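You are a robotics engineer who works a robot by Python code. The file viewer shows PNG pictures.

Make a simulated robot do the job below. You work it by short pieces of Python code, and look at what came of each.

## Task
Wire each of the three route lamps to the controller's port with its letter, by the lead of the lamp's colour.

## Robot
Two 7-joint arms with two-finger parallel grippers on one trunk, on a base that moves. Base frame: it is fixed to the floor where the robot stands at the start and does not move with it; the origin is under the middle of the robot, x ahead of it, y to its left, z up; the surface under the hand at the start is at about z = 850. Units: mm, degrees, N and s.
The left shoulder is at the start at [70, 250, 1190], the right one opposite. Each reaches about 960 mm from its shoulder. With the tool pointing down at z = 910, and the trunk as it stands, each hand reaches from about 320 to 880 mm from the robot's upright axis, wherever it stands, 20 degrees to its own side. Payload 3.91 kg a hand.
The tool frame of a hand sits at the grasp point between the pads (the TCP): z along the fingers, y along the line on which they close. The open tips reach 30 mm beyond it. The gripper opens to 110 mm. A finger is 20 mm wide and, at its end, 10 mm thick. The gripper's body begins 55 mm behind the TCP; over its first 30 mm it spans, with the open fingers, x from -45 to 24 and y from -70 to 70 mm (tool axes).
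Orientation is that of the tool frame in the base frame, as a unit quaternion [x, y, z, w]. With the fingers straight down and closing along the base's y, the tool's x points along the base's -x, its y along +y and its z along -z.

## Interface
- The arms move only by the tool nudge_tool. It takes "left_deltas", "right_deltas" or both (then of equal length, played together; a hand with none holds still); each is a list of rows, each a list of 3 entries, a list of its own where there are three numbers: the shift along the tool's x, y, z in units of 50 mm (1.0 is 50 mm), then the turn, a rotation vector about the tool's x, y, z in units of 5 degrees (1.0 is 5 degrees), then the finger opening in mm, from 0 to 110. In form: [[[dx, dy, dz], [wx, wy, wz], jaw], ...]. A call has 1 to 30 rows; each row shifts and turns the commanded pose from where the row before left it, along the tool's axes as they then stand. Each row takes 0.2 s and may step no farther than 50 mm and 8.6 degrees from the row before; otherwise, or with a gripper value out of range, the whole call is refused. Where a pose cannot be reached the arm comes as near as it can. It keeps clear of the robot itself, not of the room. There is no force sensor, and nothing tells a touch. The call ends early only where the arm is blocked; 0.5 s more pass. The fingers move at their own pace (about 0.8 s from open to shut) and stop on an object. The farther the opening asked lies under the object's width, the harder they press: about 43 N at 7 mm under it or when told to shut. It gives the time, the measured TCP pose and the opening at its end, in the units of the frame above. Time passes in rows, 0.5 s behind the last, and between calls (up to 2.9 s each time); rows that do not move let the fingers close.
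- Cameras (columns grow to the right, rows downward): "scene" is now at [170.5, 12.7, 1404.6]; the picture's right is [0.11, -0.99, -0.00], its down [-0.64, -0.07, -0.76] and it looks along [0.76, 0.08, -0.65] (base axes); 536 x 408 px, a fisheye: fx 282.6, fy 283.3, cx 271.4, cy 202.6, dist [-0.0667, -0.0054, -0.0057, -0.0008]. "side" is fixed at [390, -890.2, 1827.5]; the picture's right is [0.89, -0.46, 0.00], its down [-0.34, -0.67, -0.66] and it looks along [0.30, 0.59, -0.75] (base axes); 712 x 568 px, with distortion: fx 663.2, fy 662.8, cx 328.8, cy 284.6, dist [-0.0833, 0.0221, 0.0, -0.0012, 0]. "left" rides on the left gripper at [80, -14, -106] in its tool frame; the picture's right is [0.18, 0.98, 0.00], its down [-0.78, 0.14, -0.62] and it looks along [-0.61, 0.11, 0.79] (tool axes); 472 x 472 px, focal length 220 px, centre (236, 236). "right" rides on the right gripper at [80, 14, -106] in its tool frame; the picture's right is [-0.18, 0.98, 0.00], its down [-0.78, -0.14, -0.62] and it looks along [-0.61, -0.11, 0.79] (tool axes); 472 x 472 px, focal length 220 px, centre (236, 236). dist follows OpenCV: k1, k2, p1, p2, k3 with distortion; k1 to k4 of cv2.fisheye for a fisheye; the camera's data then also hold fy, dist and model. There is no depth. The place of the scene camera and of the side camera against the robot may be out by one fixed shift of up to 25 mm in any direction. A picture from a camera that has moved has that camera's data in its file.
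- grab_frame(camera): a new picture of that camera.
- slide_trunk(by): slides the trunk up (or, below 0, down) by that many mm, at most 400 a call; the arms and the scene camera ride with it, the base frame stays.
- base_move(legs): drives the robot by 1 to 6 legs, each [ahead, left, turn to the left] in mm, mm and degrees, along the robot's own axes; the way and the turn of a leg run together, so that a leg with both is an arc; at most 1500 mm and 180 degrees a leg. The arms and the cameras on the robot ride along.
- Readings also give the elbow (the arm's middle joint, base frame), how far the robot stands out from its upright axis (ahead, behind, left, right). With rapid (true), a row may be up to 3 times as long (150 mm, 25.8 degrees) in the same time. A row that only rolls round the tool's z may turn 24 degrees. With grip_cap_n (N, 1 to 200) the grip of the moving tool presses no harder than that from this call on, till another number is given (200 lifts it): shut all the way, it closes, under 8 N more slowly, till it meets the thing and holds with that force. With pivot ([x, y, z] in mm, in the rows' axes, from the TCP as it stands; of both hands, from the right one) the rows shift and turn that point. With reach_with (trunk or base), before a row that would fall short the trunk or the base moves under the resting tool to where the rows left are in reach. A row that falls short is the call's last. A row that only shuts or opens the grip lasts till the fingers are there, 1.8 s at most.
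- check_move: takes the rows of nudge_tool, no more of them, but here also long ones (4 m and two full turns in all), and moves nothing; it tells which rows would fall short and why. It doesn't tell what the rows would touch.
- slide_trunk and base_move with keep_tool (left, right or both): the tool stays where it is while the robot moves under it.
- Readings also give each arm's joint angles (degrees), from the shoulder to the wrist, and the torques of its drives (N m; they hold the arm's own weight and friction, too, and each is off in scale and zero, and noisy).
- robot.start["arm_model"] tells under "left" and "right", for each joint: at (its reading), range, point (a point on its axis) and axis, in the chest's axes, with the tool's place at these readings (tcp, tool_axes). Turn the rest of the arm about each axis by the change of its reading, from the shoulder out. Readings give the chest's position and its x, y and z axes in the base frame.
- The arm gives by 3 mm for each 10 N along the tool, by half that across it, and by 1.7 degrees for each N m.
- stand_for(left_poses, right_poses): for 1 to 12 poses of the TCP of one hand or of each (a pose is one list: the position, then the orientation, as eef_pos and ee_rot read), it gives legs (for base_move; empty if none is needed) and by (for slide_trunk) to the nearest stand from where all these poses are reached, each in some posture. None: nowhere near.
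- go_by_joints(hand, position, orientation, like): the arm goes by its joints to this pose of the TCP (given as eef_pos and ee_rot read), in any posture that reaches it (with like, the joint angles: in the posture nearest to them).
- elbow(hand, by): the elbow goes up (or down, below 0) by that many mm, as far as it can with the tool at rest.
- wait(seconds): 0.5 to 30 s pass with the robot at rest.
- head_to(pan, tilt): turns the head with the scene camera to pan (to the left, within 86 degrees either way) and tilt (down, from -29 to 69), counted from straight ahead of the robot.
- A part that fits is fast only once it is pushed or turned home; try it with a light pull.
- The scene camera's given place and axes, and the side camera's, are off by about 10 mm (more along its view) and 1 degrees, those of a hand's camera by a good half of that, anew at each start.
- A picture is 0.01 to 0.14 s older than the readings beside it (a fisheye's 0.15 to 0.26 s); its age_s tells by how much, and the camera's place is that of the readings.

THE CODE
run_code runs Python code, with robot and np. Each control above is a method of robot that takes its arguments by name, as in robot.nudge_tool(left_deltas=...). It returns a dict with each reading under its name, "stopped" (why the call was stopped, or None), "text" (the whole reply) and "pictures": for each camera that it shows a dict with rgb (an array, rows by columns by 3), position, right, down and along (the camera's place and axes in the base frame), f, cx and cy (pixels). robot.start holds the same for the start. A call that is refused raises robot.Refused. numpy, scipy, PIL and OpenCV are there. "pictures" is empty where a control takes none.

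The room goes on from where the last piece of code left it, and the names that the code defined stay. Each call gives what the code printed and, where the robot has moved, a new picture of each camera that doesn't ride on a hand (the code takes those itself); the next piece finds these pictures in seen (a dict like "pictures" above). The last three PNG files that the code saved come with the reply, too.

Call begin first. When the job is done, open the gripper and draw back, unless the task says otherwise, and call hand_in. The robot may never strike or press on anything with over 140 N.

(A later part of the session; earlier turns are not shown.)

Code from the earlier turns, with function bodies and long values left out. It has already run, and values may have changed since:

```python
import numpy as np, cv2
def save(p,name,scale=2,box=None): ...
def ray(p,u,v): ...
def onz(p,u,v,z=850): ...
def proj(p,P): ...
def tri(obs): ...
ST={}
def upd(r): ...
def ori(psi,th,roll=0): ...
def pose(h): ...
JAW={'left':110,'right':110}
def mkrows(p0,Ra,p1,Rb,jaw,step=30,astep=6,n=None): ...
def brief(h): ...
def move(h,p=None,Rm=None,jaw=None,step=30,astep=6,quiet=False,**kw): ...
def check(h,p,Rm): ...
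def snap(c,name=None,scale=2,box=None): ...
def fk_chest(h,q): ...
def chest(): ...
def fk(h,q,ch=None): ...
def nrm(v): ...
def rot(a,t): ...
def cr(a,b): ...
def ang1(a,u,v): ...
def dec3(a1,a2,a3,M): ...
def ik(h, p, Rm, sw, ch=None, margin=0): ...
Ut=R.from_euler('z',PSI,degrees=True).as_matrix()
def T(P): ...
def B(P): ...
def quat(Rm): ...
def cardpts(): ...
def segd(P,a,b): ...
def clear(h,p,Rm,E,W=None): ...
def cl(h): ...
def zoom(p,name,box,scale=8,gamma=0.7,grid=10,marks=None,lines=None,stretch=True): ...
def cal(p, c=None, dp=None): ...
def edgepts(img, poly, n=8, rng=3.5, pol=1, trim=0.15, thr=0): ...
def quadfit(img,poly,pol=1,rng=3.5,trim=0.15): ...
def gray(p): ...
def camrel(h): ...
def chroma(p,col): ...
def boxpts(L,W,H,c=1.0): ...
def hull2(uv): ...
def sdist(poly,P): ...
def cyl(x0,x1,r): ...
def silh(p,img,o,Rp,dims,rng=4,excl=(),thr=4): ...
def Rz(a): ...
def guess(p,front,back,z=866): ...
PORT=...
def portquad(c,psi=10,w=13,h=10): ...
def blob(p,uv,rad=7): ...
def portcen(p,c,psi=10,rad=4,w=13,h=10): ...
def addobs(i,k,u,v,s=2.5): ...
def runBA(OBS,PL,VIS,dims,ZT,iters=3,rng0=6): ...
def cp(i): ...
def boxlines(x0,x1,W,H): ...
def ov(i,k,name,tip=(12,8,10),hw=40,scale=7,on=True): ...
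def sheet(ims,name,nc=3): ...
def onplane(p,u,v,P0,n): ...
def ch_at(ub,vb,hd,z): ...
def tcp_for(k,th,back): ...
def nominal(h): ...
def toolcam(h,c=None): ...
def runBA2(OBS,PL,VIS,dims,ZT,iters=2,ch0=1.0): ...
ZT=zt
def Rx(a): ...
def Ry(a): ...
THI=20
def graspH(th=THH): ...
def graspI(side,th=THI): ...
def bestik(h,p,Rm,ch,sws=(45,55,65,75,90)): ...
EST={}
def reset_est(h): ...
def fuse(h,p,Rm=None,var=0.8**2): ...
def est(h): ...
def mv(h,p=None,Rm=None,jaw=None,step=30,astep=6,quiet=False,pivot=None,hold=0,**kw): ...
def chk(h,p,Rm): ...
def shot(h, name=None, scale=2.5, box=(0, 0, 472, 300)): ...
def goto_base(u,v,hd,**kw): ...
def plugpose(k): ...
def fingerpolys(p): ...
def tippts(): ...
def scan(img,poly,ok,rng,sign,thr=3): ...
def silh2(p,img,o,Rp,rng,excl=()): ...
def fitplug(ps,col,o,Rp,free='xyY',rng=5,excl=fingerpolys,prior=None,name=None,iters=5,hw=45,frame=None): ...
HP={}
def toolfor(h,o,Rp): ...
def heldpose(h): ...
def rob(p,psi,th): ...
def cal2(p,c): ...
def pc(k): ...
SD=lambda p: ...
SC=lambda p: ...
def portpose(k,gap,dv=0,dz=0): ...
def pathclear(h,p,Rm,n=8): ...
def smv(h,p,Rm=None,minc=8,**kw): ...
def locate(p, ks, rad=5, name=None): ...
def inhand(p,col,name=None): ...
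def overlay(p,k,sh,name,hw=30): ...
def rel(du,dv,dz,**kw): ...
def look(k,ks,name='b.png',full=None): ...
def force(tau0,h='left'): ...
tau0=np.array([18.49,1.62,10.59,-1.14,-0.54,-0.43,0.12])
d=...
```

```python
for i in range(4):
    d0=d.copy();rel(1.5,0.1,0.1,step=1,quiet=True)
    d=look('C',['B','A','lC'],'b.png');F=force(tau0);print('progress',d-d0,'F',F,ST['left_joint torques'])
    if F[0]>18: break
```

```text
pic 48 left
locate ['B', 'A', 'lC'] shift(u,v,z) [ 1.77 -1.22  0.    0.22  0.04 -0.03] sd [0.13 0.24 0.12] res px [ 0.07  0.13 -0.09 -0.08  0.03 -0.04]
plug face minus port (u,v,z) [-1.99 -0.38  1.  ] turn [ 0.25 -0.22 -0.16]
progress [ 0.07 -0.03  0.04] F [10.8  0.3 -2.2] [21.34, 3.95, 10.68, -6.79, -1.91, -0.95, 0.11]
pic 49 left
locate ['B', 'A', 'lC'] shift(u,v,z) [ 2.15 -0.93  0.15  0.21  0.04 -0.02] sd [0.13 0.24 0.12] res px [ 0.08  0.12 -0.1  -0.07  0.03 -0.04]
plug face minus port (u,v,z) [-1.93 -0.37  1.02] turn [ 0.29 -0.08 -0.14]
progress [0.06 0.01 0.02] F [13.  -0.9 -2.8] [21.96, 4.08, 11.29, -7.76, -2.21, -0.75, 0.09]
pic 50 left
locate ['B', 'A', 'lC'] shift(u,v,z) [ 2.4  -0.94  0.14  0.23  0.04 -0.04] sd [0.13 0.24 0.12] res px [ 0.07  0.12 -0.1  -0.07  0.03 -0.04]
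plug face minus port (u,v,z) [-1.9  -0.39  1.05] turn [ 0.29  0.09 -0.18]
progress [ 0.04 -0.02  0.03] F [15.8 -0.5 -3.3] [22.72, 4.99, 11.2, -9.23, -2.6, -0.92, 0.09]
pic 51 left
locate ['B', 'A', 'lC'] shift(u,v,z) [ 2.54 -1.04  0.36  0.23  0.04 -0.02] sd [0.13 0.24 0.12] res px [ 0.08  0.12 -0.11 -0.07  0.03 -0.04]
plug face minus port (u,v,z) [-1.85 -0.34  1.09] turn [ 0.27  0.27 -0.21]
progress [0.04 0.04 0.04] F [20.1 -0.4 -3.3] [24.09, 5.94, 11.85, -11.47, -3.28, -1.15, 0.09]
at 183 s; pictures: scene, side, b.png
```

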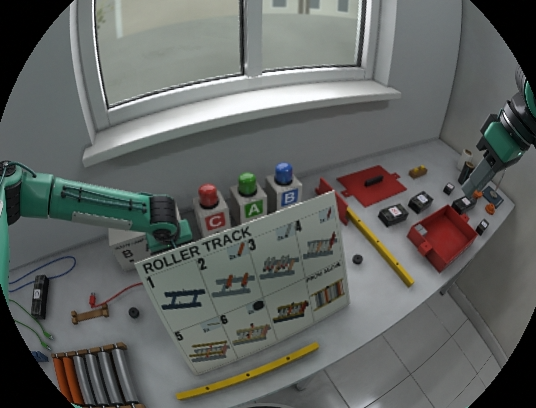

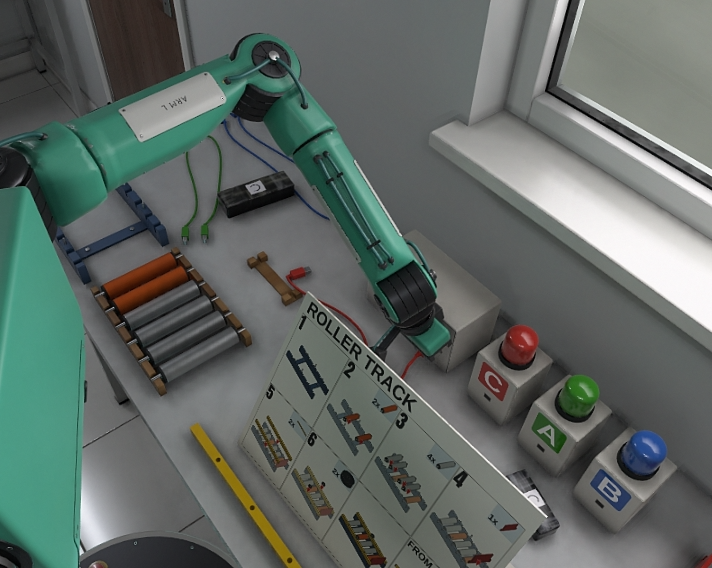

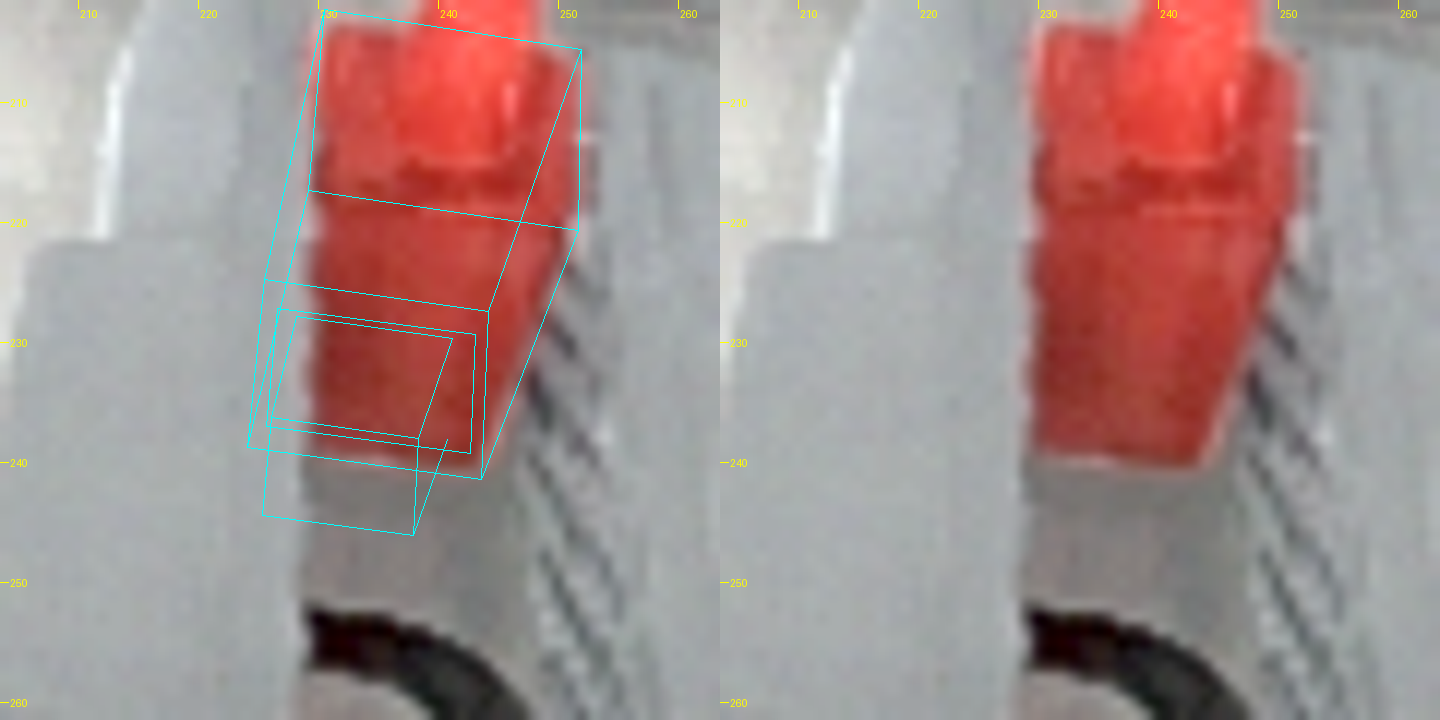

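```python
def rawrel(du,dv,dz,n=3,hold=2):
    p,Rm=est('left');rows=mkrows(p,Rm,p+Ut@np.array([du,dv,dz]),Rm,JAW['left'],n=n)+[[[0,0,0],[0,0,0],float(JAW['left'])]]*hold
    r=upd(robot.nudge_tool(left_deltas=rows))
    if r['stopped']: print('STOPPED',r['stopped'])
    EST['left'][2]=1.;fuse('left',*pose('left'))
for du in(-6,-3,-2,-1.5):
    d0=d.copy();rawrel(du,0,0.3)
    d=look('C',['B','A','lC'],'b.png');F=force(tau0);print('progress',d-d0,'F',F,ST['left_joint torques'])
    if F[0]<-3.5 or d[0]<-2.8: break
```

```text
pic 52 left
locate ['B', 'A', 'lC'] shift(u,v,z) [ 0.5  -1.29 -0.05  0.22  0.04 -0.01] sd [0.13 0.24 0.12] res px [ 0.09  0.13 -0.11 -0.08  0.03 -0.03]
plug face minus port (u,v,z) [-1.86 -0.35  1.04] turn [ 0.23  0.08 -0.17]
progress [-0.01 -0.01 -0.05] F [6.3 0.7 0.3] [20.83, 3.13, 11.08, -4.59, -1.48, -0.92, 0.12]
pic 53 left
locate ['B', 'A', 'lC'] shift(u,v,z) [ 0.18 -1.47  0.31  0.24  0.05 -0.04] sd [0.13 0.24 0.12] res px [ 0.07  0.14 -0.1  -0.08  0.03 -0.05]
plug face minus port (u,v,z) [-1.96 -0.37  0.99] turn [ 0.18 -0.27 -0.2 ]
progress [-0.1  -0.02 -0.05] F [-1.1  2.2  1.1] [18.41, 2.38, 9.75, -0.9, -0.34, -0.84, 0.1]
pic 54 left
locate ['B', 'A', 'lC'] shift(u,v,z) [-0.16 -1.2   0.03  0.25  0.04 -0.06] sd [0.13 0.24 0.12] res px [ 0.06  0.13 -0.09 -0.07  0.03 -0.05]
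plug face minus port (u,v,z) [-2.01 -0.37  0.96] turn [ 0.13 -0.51 -0.25]
progress [-0.05  0.   -0.03] F [-4.5  4.   2.9] [17.78, 2.1, 9.26, 0.49, 0.07, -1.18, 0.14]
at 186 s; pictures: scene, side, b.png
```

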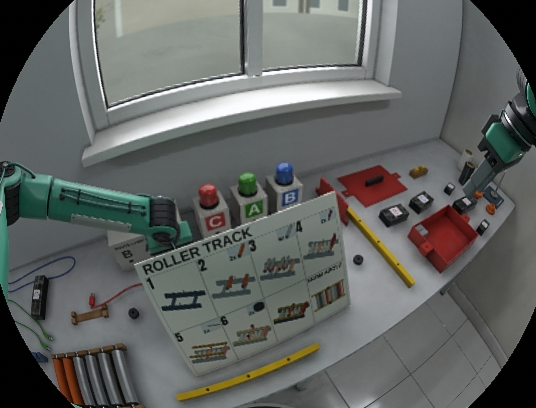

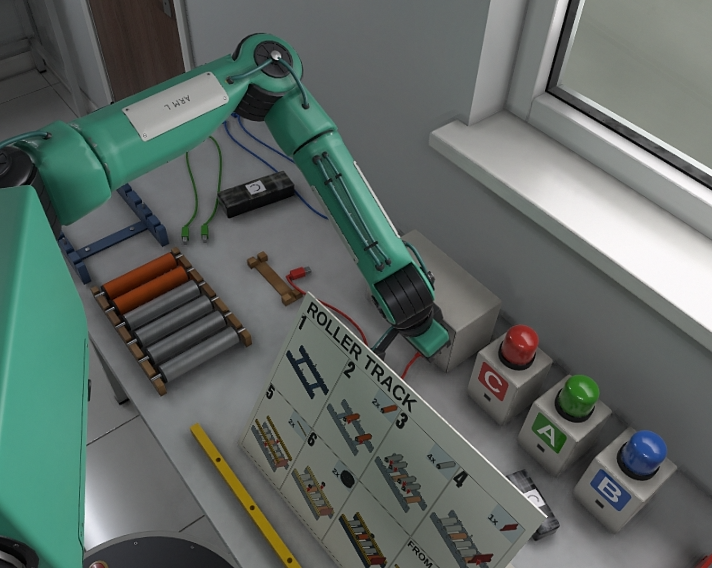

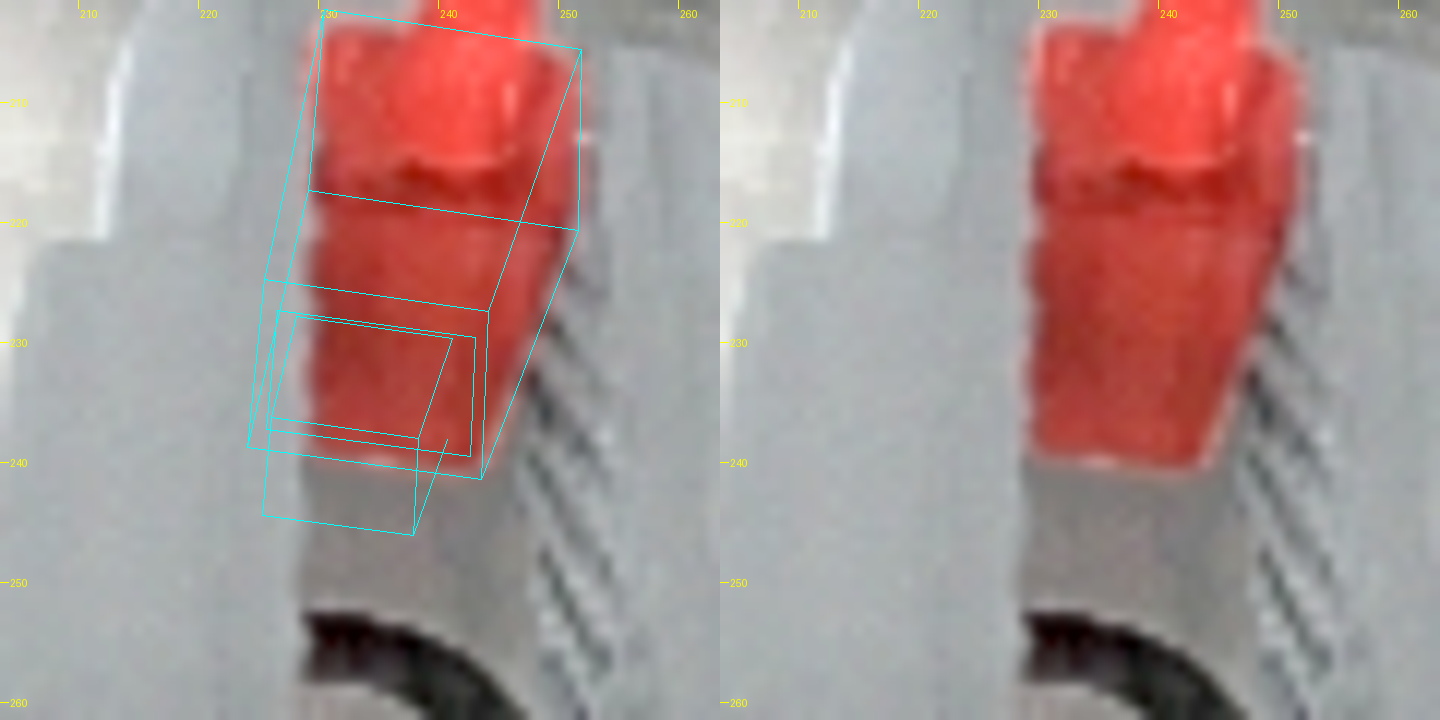

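```python
rawrel(5,-0.5,-0.5);print(force(tau0));rawrel(-2,0,0)
reset_est('left');mv('left',jaw=40,hold=2);reset_est('left')
p,Rm=est('left')
smv('left',p+B([-6,0,40]),step=10)
a=shot('left')
smv('left',p+B([-2,0,130]),step=15,hold=1)
b=shot('left','a.png')
smv('left',B([790,-480,1090]),ori(-30,12),step=15,astep=5)
smv('left',B([790,-490,1030]),ori(-75,12),step=15,astep=5,hold=2)
c_=shot('left','b.png')
uv=proj(c_,PORT['C'])[0];zoom(c_,'c.png',(uv[0]-45,uv[1]-35,uv[0]+35,uv[1]+35),10)
```

```text
[ 8.8  1.1 -2. ]
left t 189.1 T [ 762.1 -516.2  908. ] err [ 2.5  1.  -2.2] [-0.2 -0.4 -0. ] w 39.6 q [  90   37 -125   98   60  -57  102] clr [66, 73, 240, 100, 158]
   path clearance (fore,wrist,elb,cam,body) [ 62  62 229  75 133] sw 65
left t 190.5 T [ 755.8 -518.1  948.3] err [ 0.  -2.   0.3] [ 0.   0.  -0.1] w 39.6 q [  94   39 -123  102   62  -61  101] clr [64, 62, 258, 74, 133]
pic 55 left
   path clearance (fore,wrist,elb,cam,body) [ 63  62 246  38 114] sw 65
left t 192.0 T [ 761.3 -514.9 1039.4] err [0.9 1.4 1.4] [-0. -0.  0.] w 39.6 q [ 103   42 -121  107   71  -66   96] clr [103, 93, 305, 39, 117]
pic 56 left
   path clearance (fore,wrist,elb,cam,body) [102  92 277  39 116] sw 70
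left t 194.2 T [ 789.5 -479.2 1090.7] err [-0.6  0.7  0.7] [ 0.3 -0.1  0.1] w 39.6 q [ 108   50 -118  102   91  -64   36] clr [190, 157, 349, 108, 135]
   path clearance (fore,wrist,elb,cam,body) [172 156 303 109 127] sw 70
left t 196.7 T [ 790.3 -489.8 1031.4] err [0.2 0.3 1.4] [-0.2  0.3  0.2] w 39.6 q [  98   49 -116   95   98  -59  -17] clr [177, 162, 320, 167, 136]
pic 57 left
at 197 s; pictures: scene, side, a.png, b.png, c.png
```

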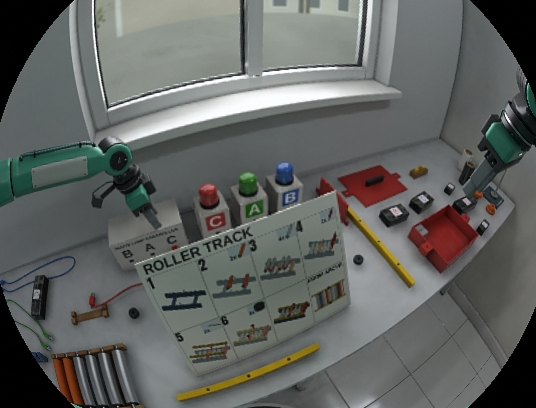

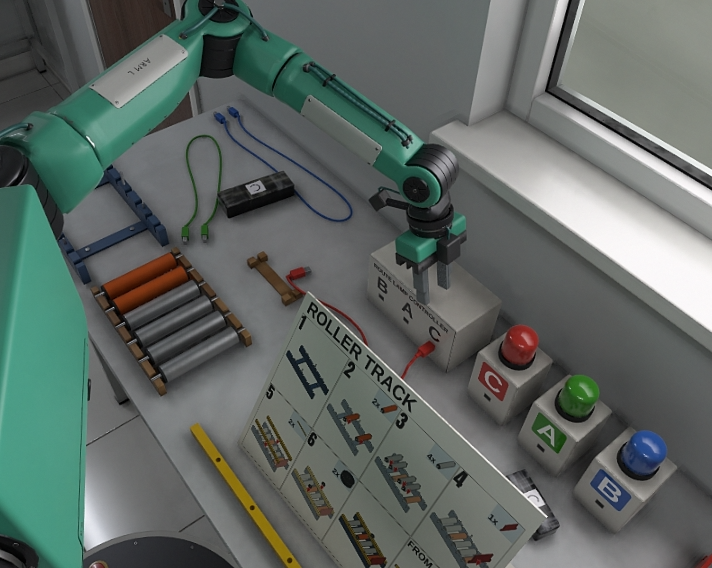

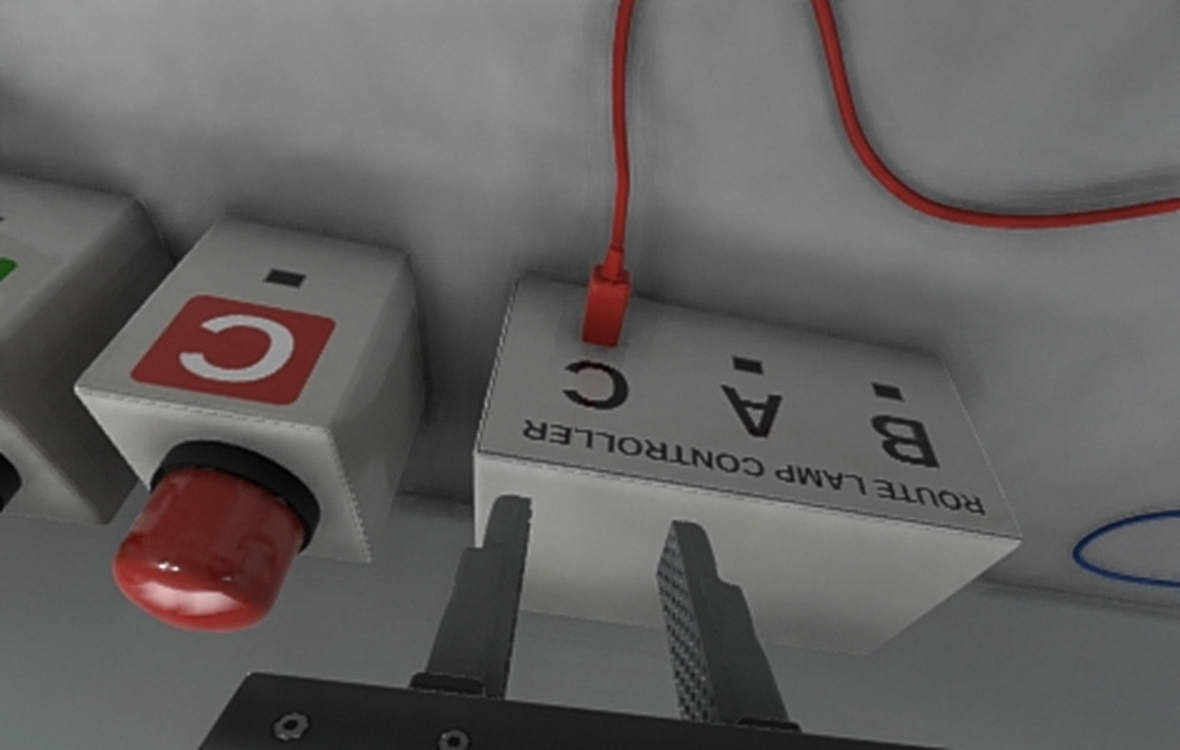

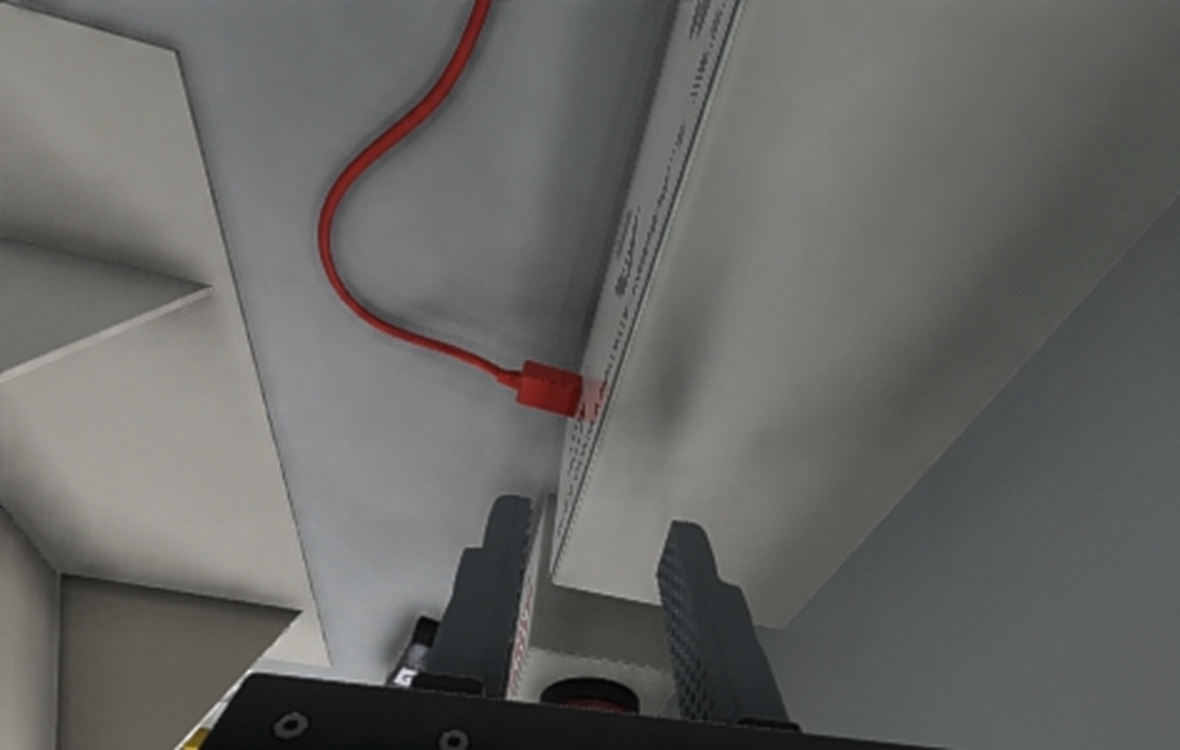

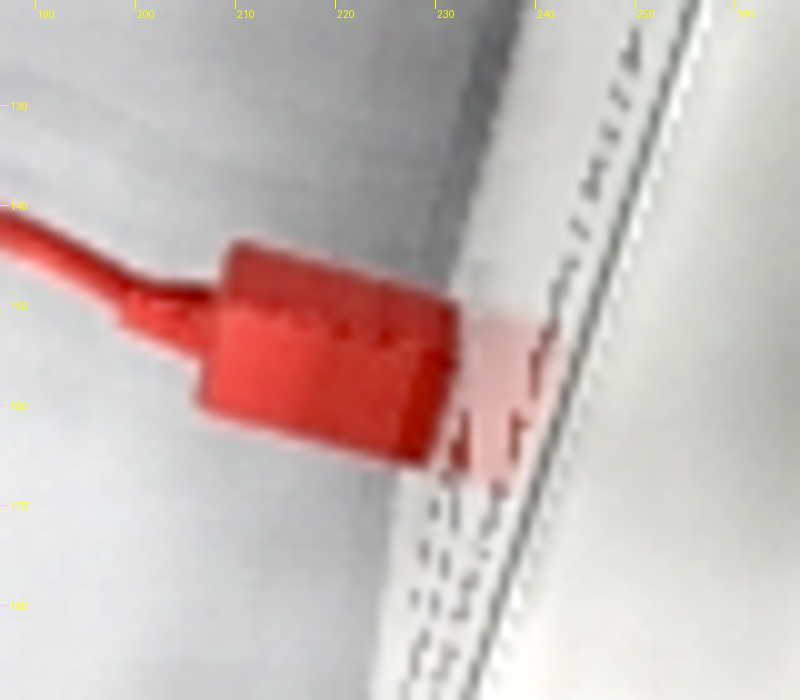

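```python
smv('left',B([730,-300,1060]),ori(-30,12),step=20)
smv('left',B([740,-215,990]),ori(10,15),step=20,hold=2)
a=shot('left','a.png')
smv('left',B([725,-240,960]),ori(-55,15),step=20,hold=2)
b=shot('left','b.png')
```

```text
path clearance (fore,wrist,elb,cam,body) [167 138 304 149 111] sw 70
left t 199.5 T [ 729.4 -298.3 1059.5] err [-0.9  1.6 -0.5] [0.  0.  0.1] w 39.6 q [ 107   80 -119  118   82  -67   25] clr [197, 164, 462, 181, 136]
   path clearance (fore,wrist,elb,cam,body) [197 164 444 180 136] sw 80
left t 202.2 T [ 739.9 -214.5  990. ] err [-0.2  0.4  0. ] [ 0.2  0.  -0. ] w 39.6 q [  98   86 -121  116   66  -62   63] clr [214, 211, 482, 198, 192]
pic 58 left
   path clearance (fore,wrist,elb,cam,body) [214 211 469 197 186] sw 75
left t 204.9 T [ 724.8 -240.8  961.1] err [-0.1 -0.8  1.1] [0.1 0.1 0.1] w 39.6 q [  92   85 -119  111   84  -51  -13] clr [232, 223, 476, 284, 186]
pic 59 left
at 205 s; pictures: scene, side, a.png, b.png
```

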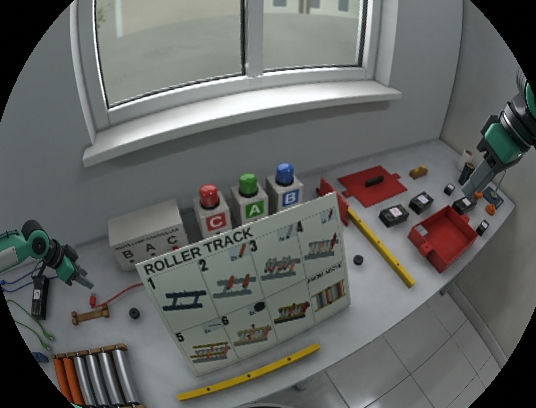

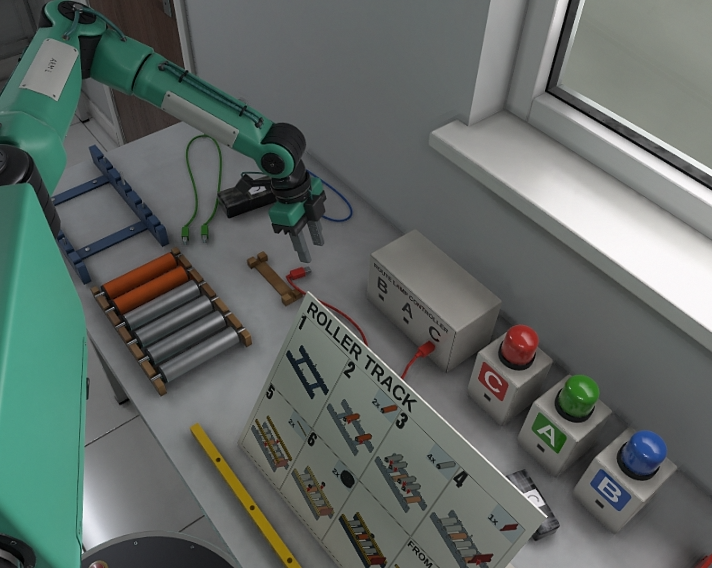

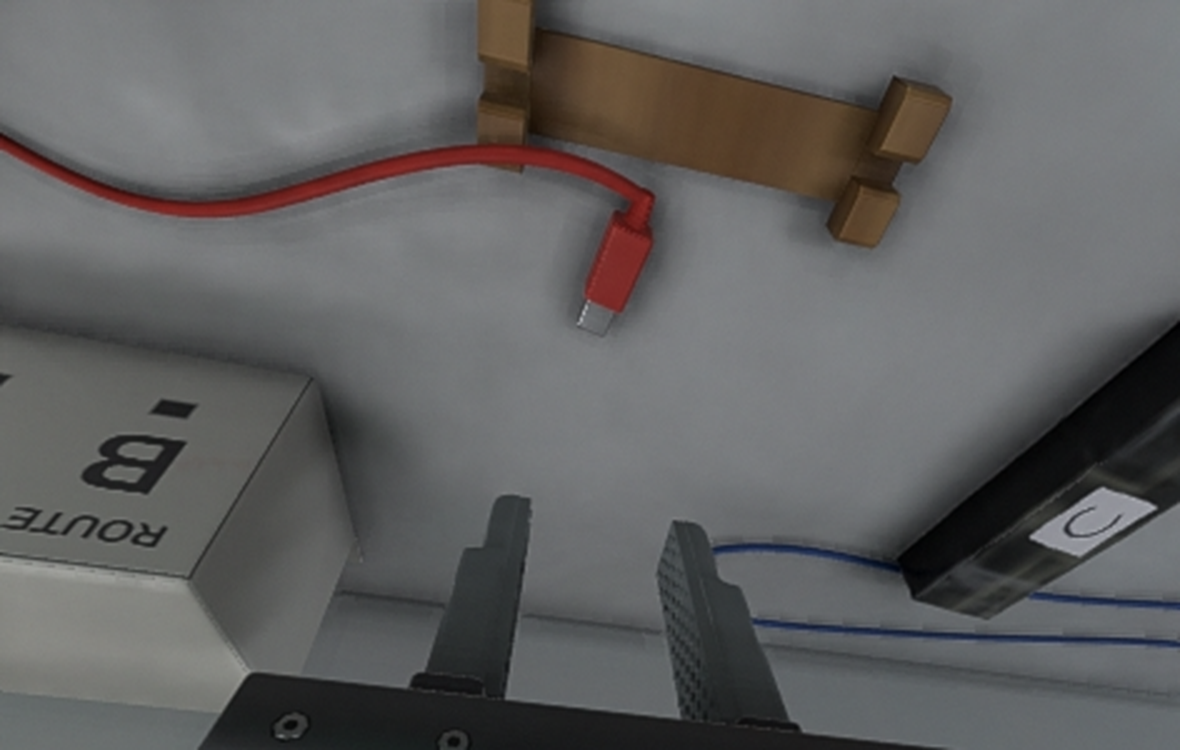

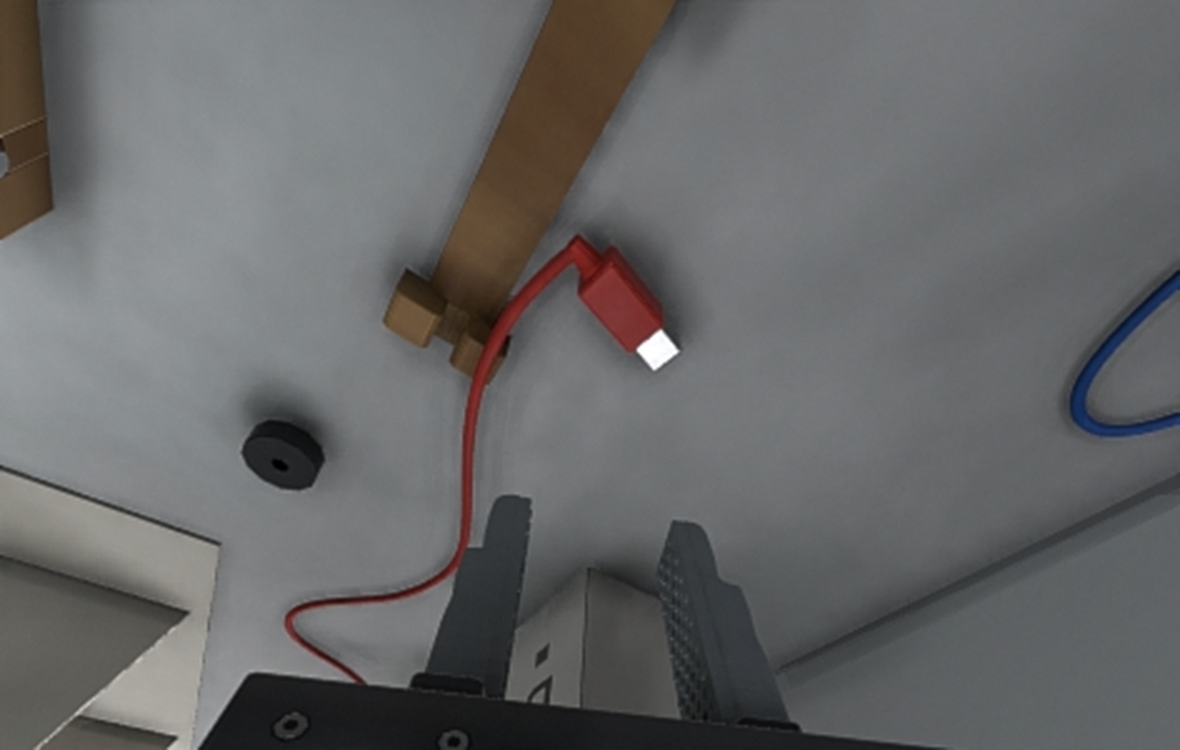

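```python
f=onz(a,606/2.5,306/2.5,863);bk=onz(a,636/2.5,226/2.5,863);yaw=np.degrees(np.arctan2(*(f-bk)[1::-1]));print(T(f),yaw)
for roll,z in((0,7.5),(-90,6.5)):
    o,Rp=fitplug([a,b],'r',np.r_[f[:2],ZT+z],Rz(yaw)@Rx(roll),free='xyY')
o,Rp=fitplug([a,b],'r',o,Rp,free='xyzYRQ',prior=[5,5,2,10,20,5],name='a.png',hw=35);print(T(o),Rp)
```

```text
[ 727.64 -217.94  863.  ] 0.27478823248537837
fit xyY [-0.89 -1.83 -2.89] sd [0.15 0.18 0.66] n [(56, 0), (59, 0)] rms 0.94
fit xyY [-0.51 -2.02 -2.82] sd [0.12 0.13 0.48] n [(57, 0), (63, 0)] rms 0.61
fit xyzYRQ [-0.47  0.17  1.71 -0.04  1.36 -0.42] sd [0.15 0.12 0.45 0.44 0.84 1.62] n [(58, 0), (62, 0)] rms 0.45
[ 726.34 -219.59  858.65] [[ 1.    0.01  0.04]
 [-0.05  0.02  1.  ]
 [ 0.01 -1.    0.02]]
at 205 s; pictures: a.png
```

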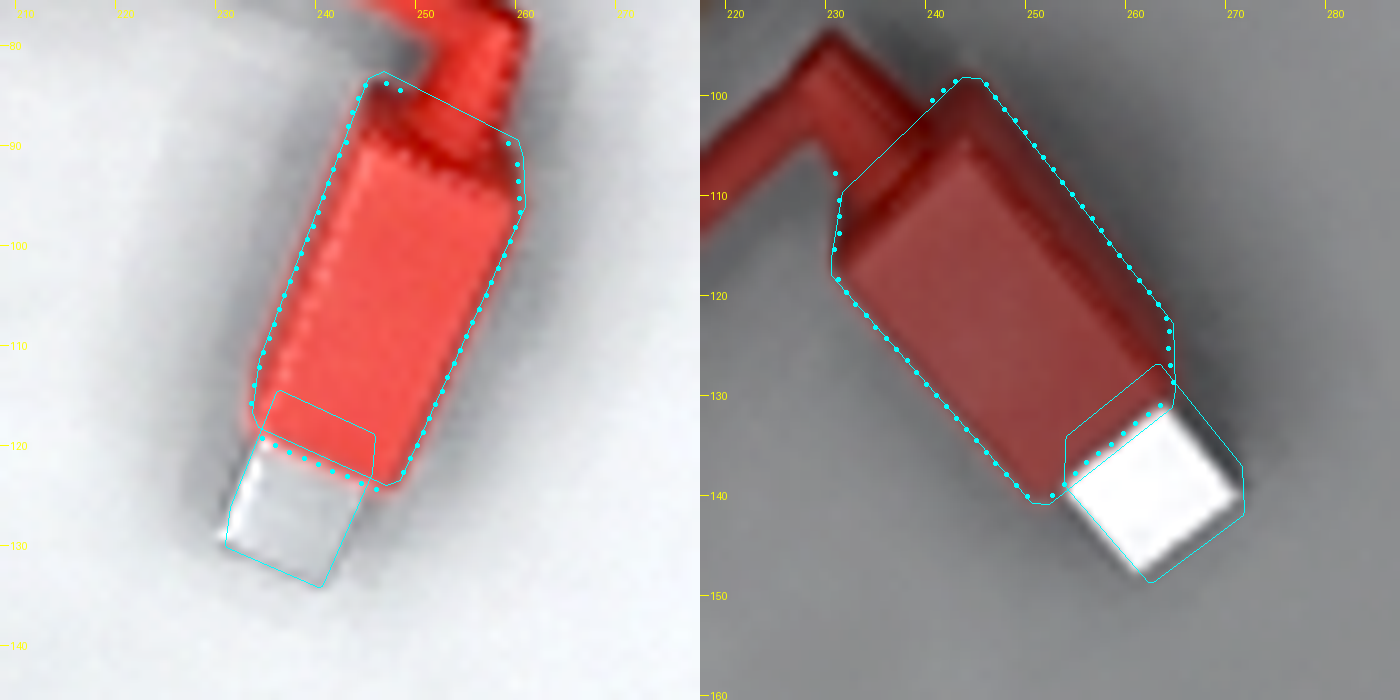

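```python
def graspT(th=THI):
    Rm=ori(0,th);g=np.array([-16.0,0,0.])-Rm@np.array([0,0,27.9])
    return Rx(90)@g,Rx(90)@Rm
gt,Rtg=graspT()
def flat(o,Rp): return np.r_[o[:2],ZT+6.5],Rz(np.degrees(np.arctan2(Rp[1,0],Rp[0,0])))@Rx(-90)
o,Rp=flat(o,Rp)
pg,Rg=o+Rp@gt,Rp@Rtg;print('lowest corner',(pg+Rg@[10,0,30])[2]-ZT)
smv('left',pg+[0,0,50],Rg,jaw=30,step=20,hold=2)
a=shot('left');o,Rp=fitplug([a],'r',o,Rp,name='a.png',hw=35);pg,Rg=o+Rp@gt,Rp@Rtg
mv('left',pg+[0,0,16],Rg,step=12,hold=2)
a=shot('left','c.png');o,Rp=fitplug([a],'r',o,Rp,name='b.png',hw=35);pg,Rg=o+Rp@gt,Rp@Rtg
```

```text
lowest corner 1.1064440630929084
   path clearance (fore,wrist,elb,cam,body) [205 203 469 221 185] sw 75
left t 207.2 T [ 704.1 -214.5  933.3] err [ 2.8 -0.   0.1] [ 0.1 -0.2  0.4] w 29.5 q [  84   88 -118  120   51  -50   62] clr [204, 202, 492, 220, 192]
pic 60 left
fit xyY [-0.27 -0.23 -0.13] sd [0.23 0.16 0.56] n [(50, 0)] rms 0.14
left t 208.3 T [ 699.9 -213.6  899.6] err [-1.3  0.3  0.4] [-0.3 -0.  -0.2] w 29.5 q [  80   85 -120  117   47  -45   65] clr [210, 208, 476, 227, 201]
pic 61 left
fit xyY [ 1.1  -0.1  -0.28] sd [0.24 0.15 0.53] n [(50, 0)] rms 0.25
at 208 s; pictures: scene, side, a.png, c.png, b.png
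```

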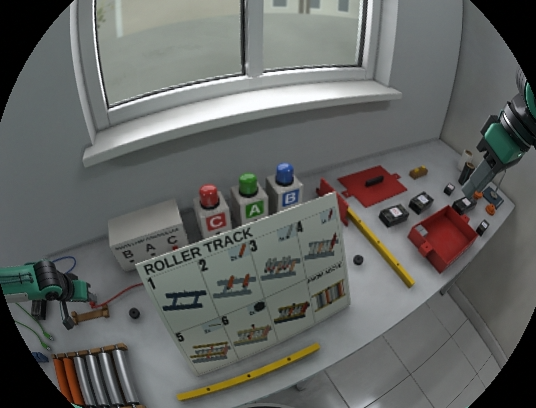

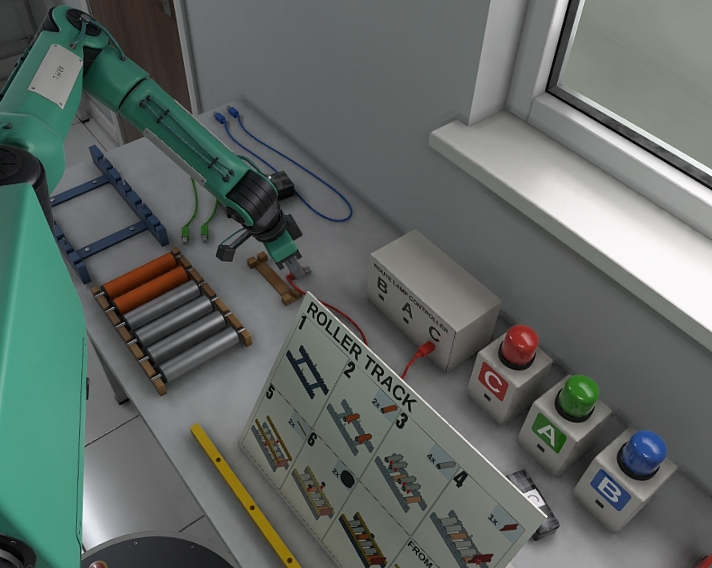

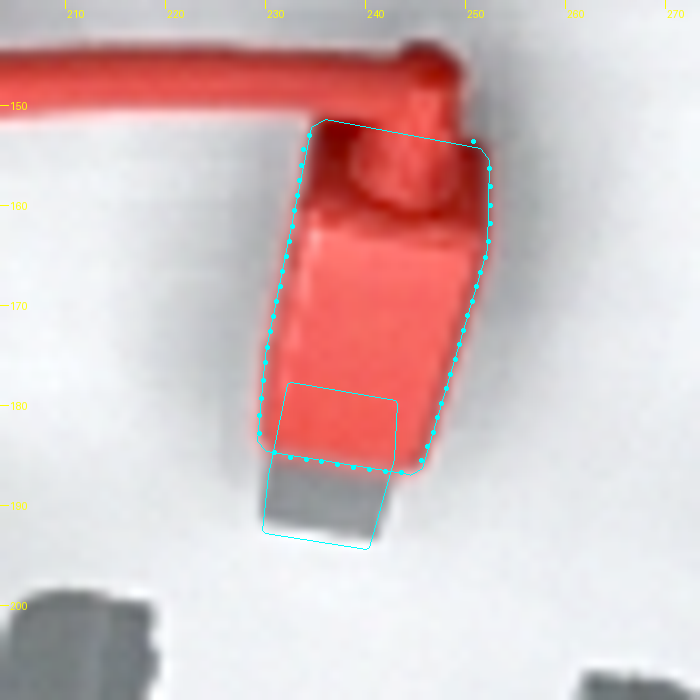

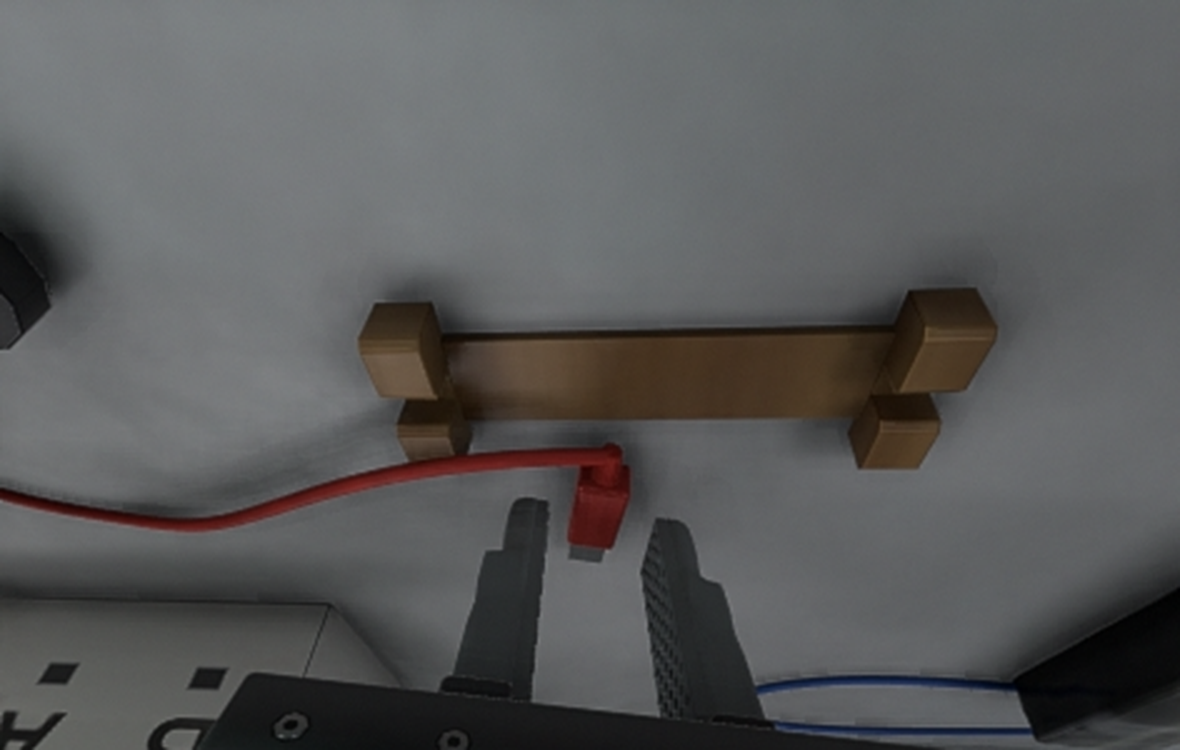

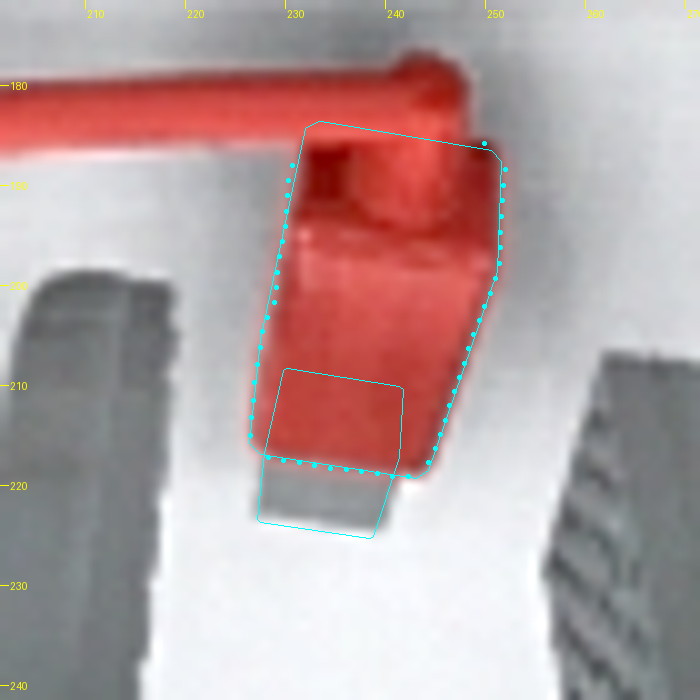

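```python
TIP=(12,7.8,11.2)
mv('left',pg+[0,0,0.3],Rg,step=6,hold=2)
a=shot('left');o2,Rp2=fitplug([a],'r',o,Rp,name='a.png',hw=35)
mv('left',jaw=0,hold=1)
HP['left']=(a['tR'].T@(o2-a['tp'])*[1,0,1],Rtg.T);print(HP['left'][0],-Rtg.T@gt)
mv('left',pg+[0,0,50],Rg,step=10,hold=2)
b=shot('left','c.png');print(inhand(b,'r','b.png'))
```

```text
left t 209.4 T [ 702.  -214.1  884. ] err [-0.3  0.2  0.5] [ 0.1 -0.1  0.2] w 29.5 q [  78   83 -120  115   45  -44   67] clr [211, 209, 468, 229, 205]
pic 62 left
fit xyY [-0.6  -0.09 -0.53] sd [0.24 0.14 0.49] n [(51, 0)] rms 0.28
left t 210.2 T [ 701.9 -213.6  883.1] err [-0.3  0.6 -0.5] [0.2 0.1 0.2] w 14.8 q [  78   83 -120  115   45  -44   67] clr [211, 209, 465, 230, 205]
[-14.44  -0.    33.65] [-15.04  -0.    33.37]
left t 211.7 T [ 701.6 -213.5  932.2] err [-0.8  0.7 -1. ] [ 0.1 -0.1 -0.2] w 14.8 q [  82   88 -116  119   51  -49   60] clr [206, 204, 491, 223, 194]
pic 63 left
fit xyzQ [ 0.02 -0.11  0.28  0.56] sd [0.78 0.53 0.19 1.2 ] n [(32, 0)] rms 0.4
(array([-14.5 ,   0.28,  33.55]), array([[-0.94,  0.35, -0.  ],
       [-0.  ,  0.  ,  1.  ],
       [ 0.35,  0.94, -0.  ]]))
at 212 s; pictures: scene, side, a.png, c.png, b.png
```

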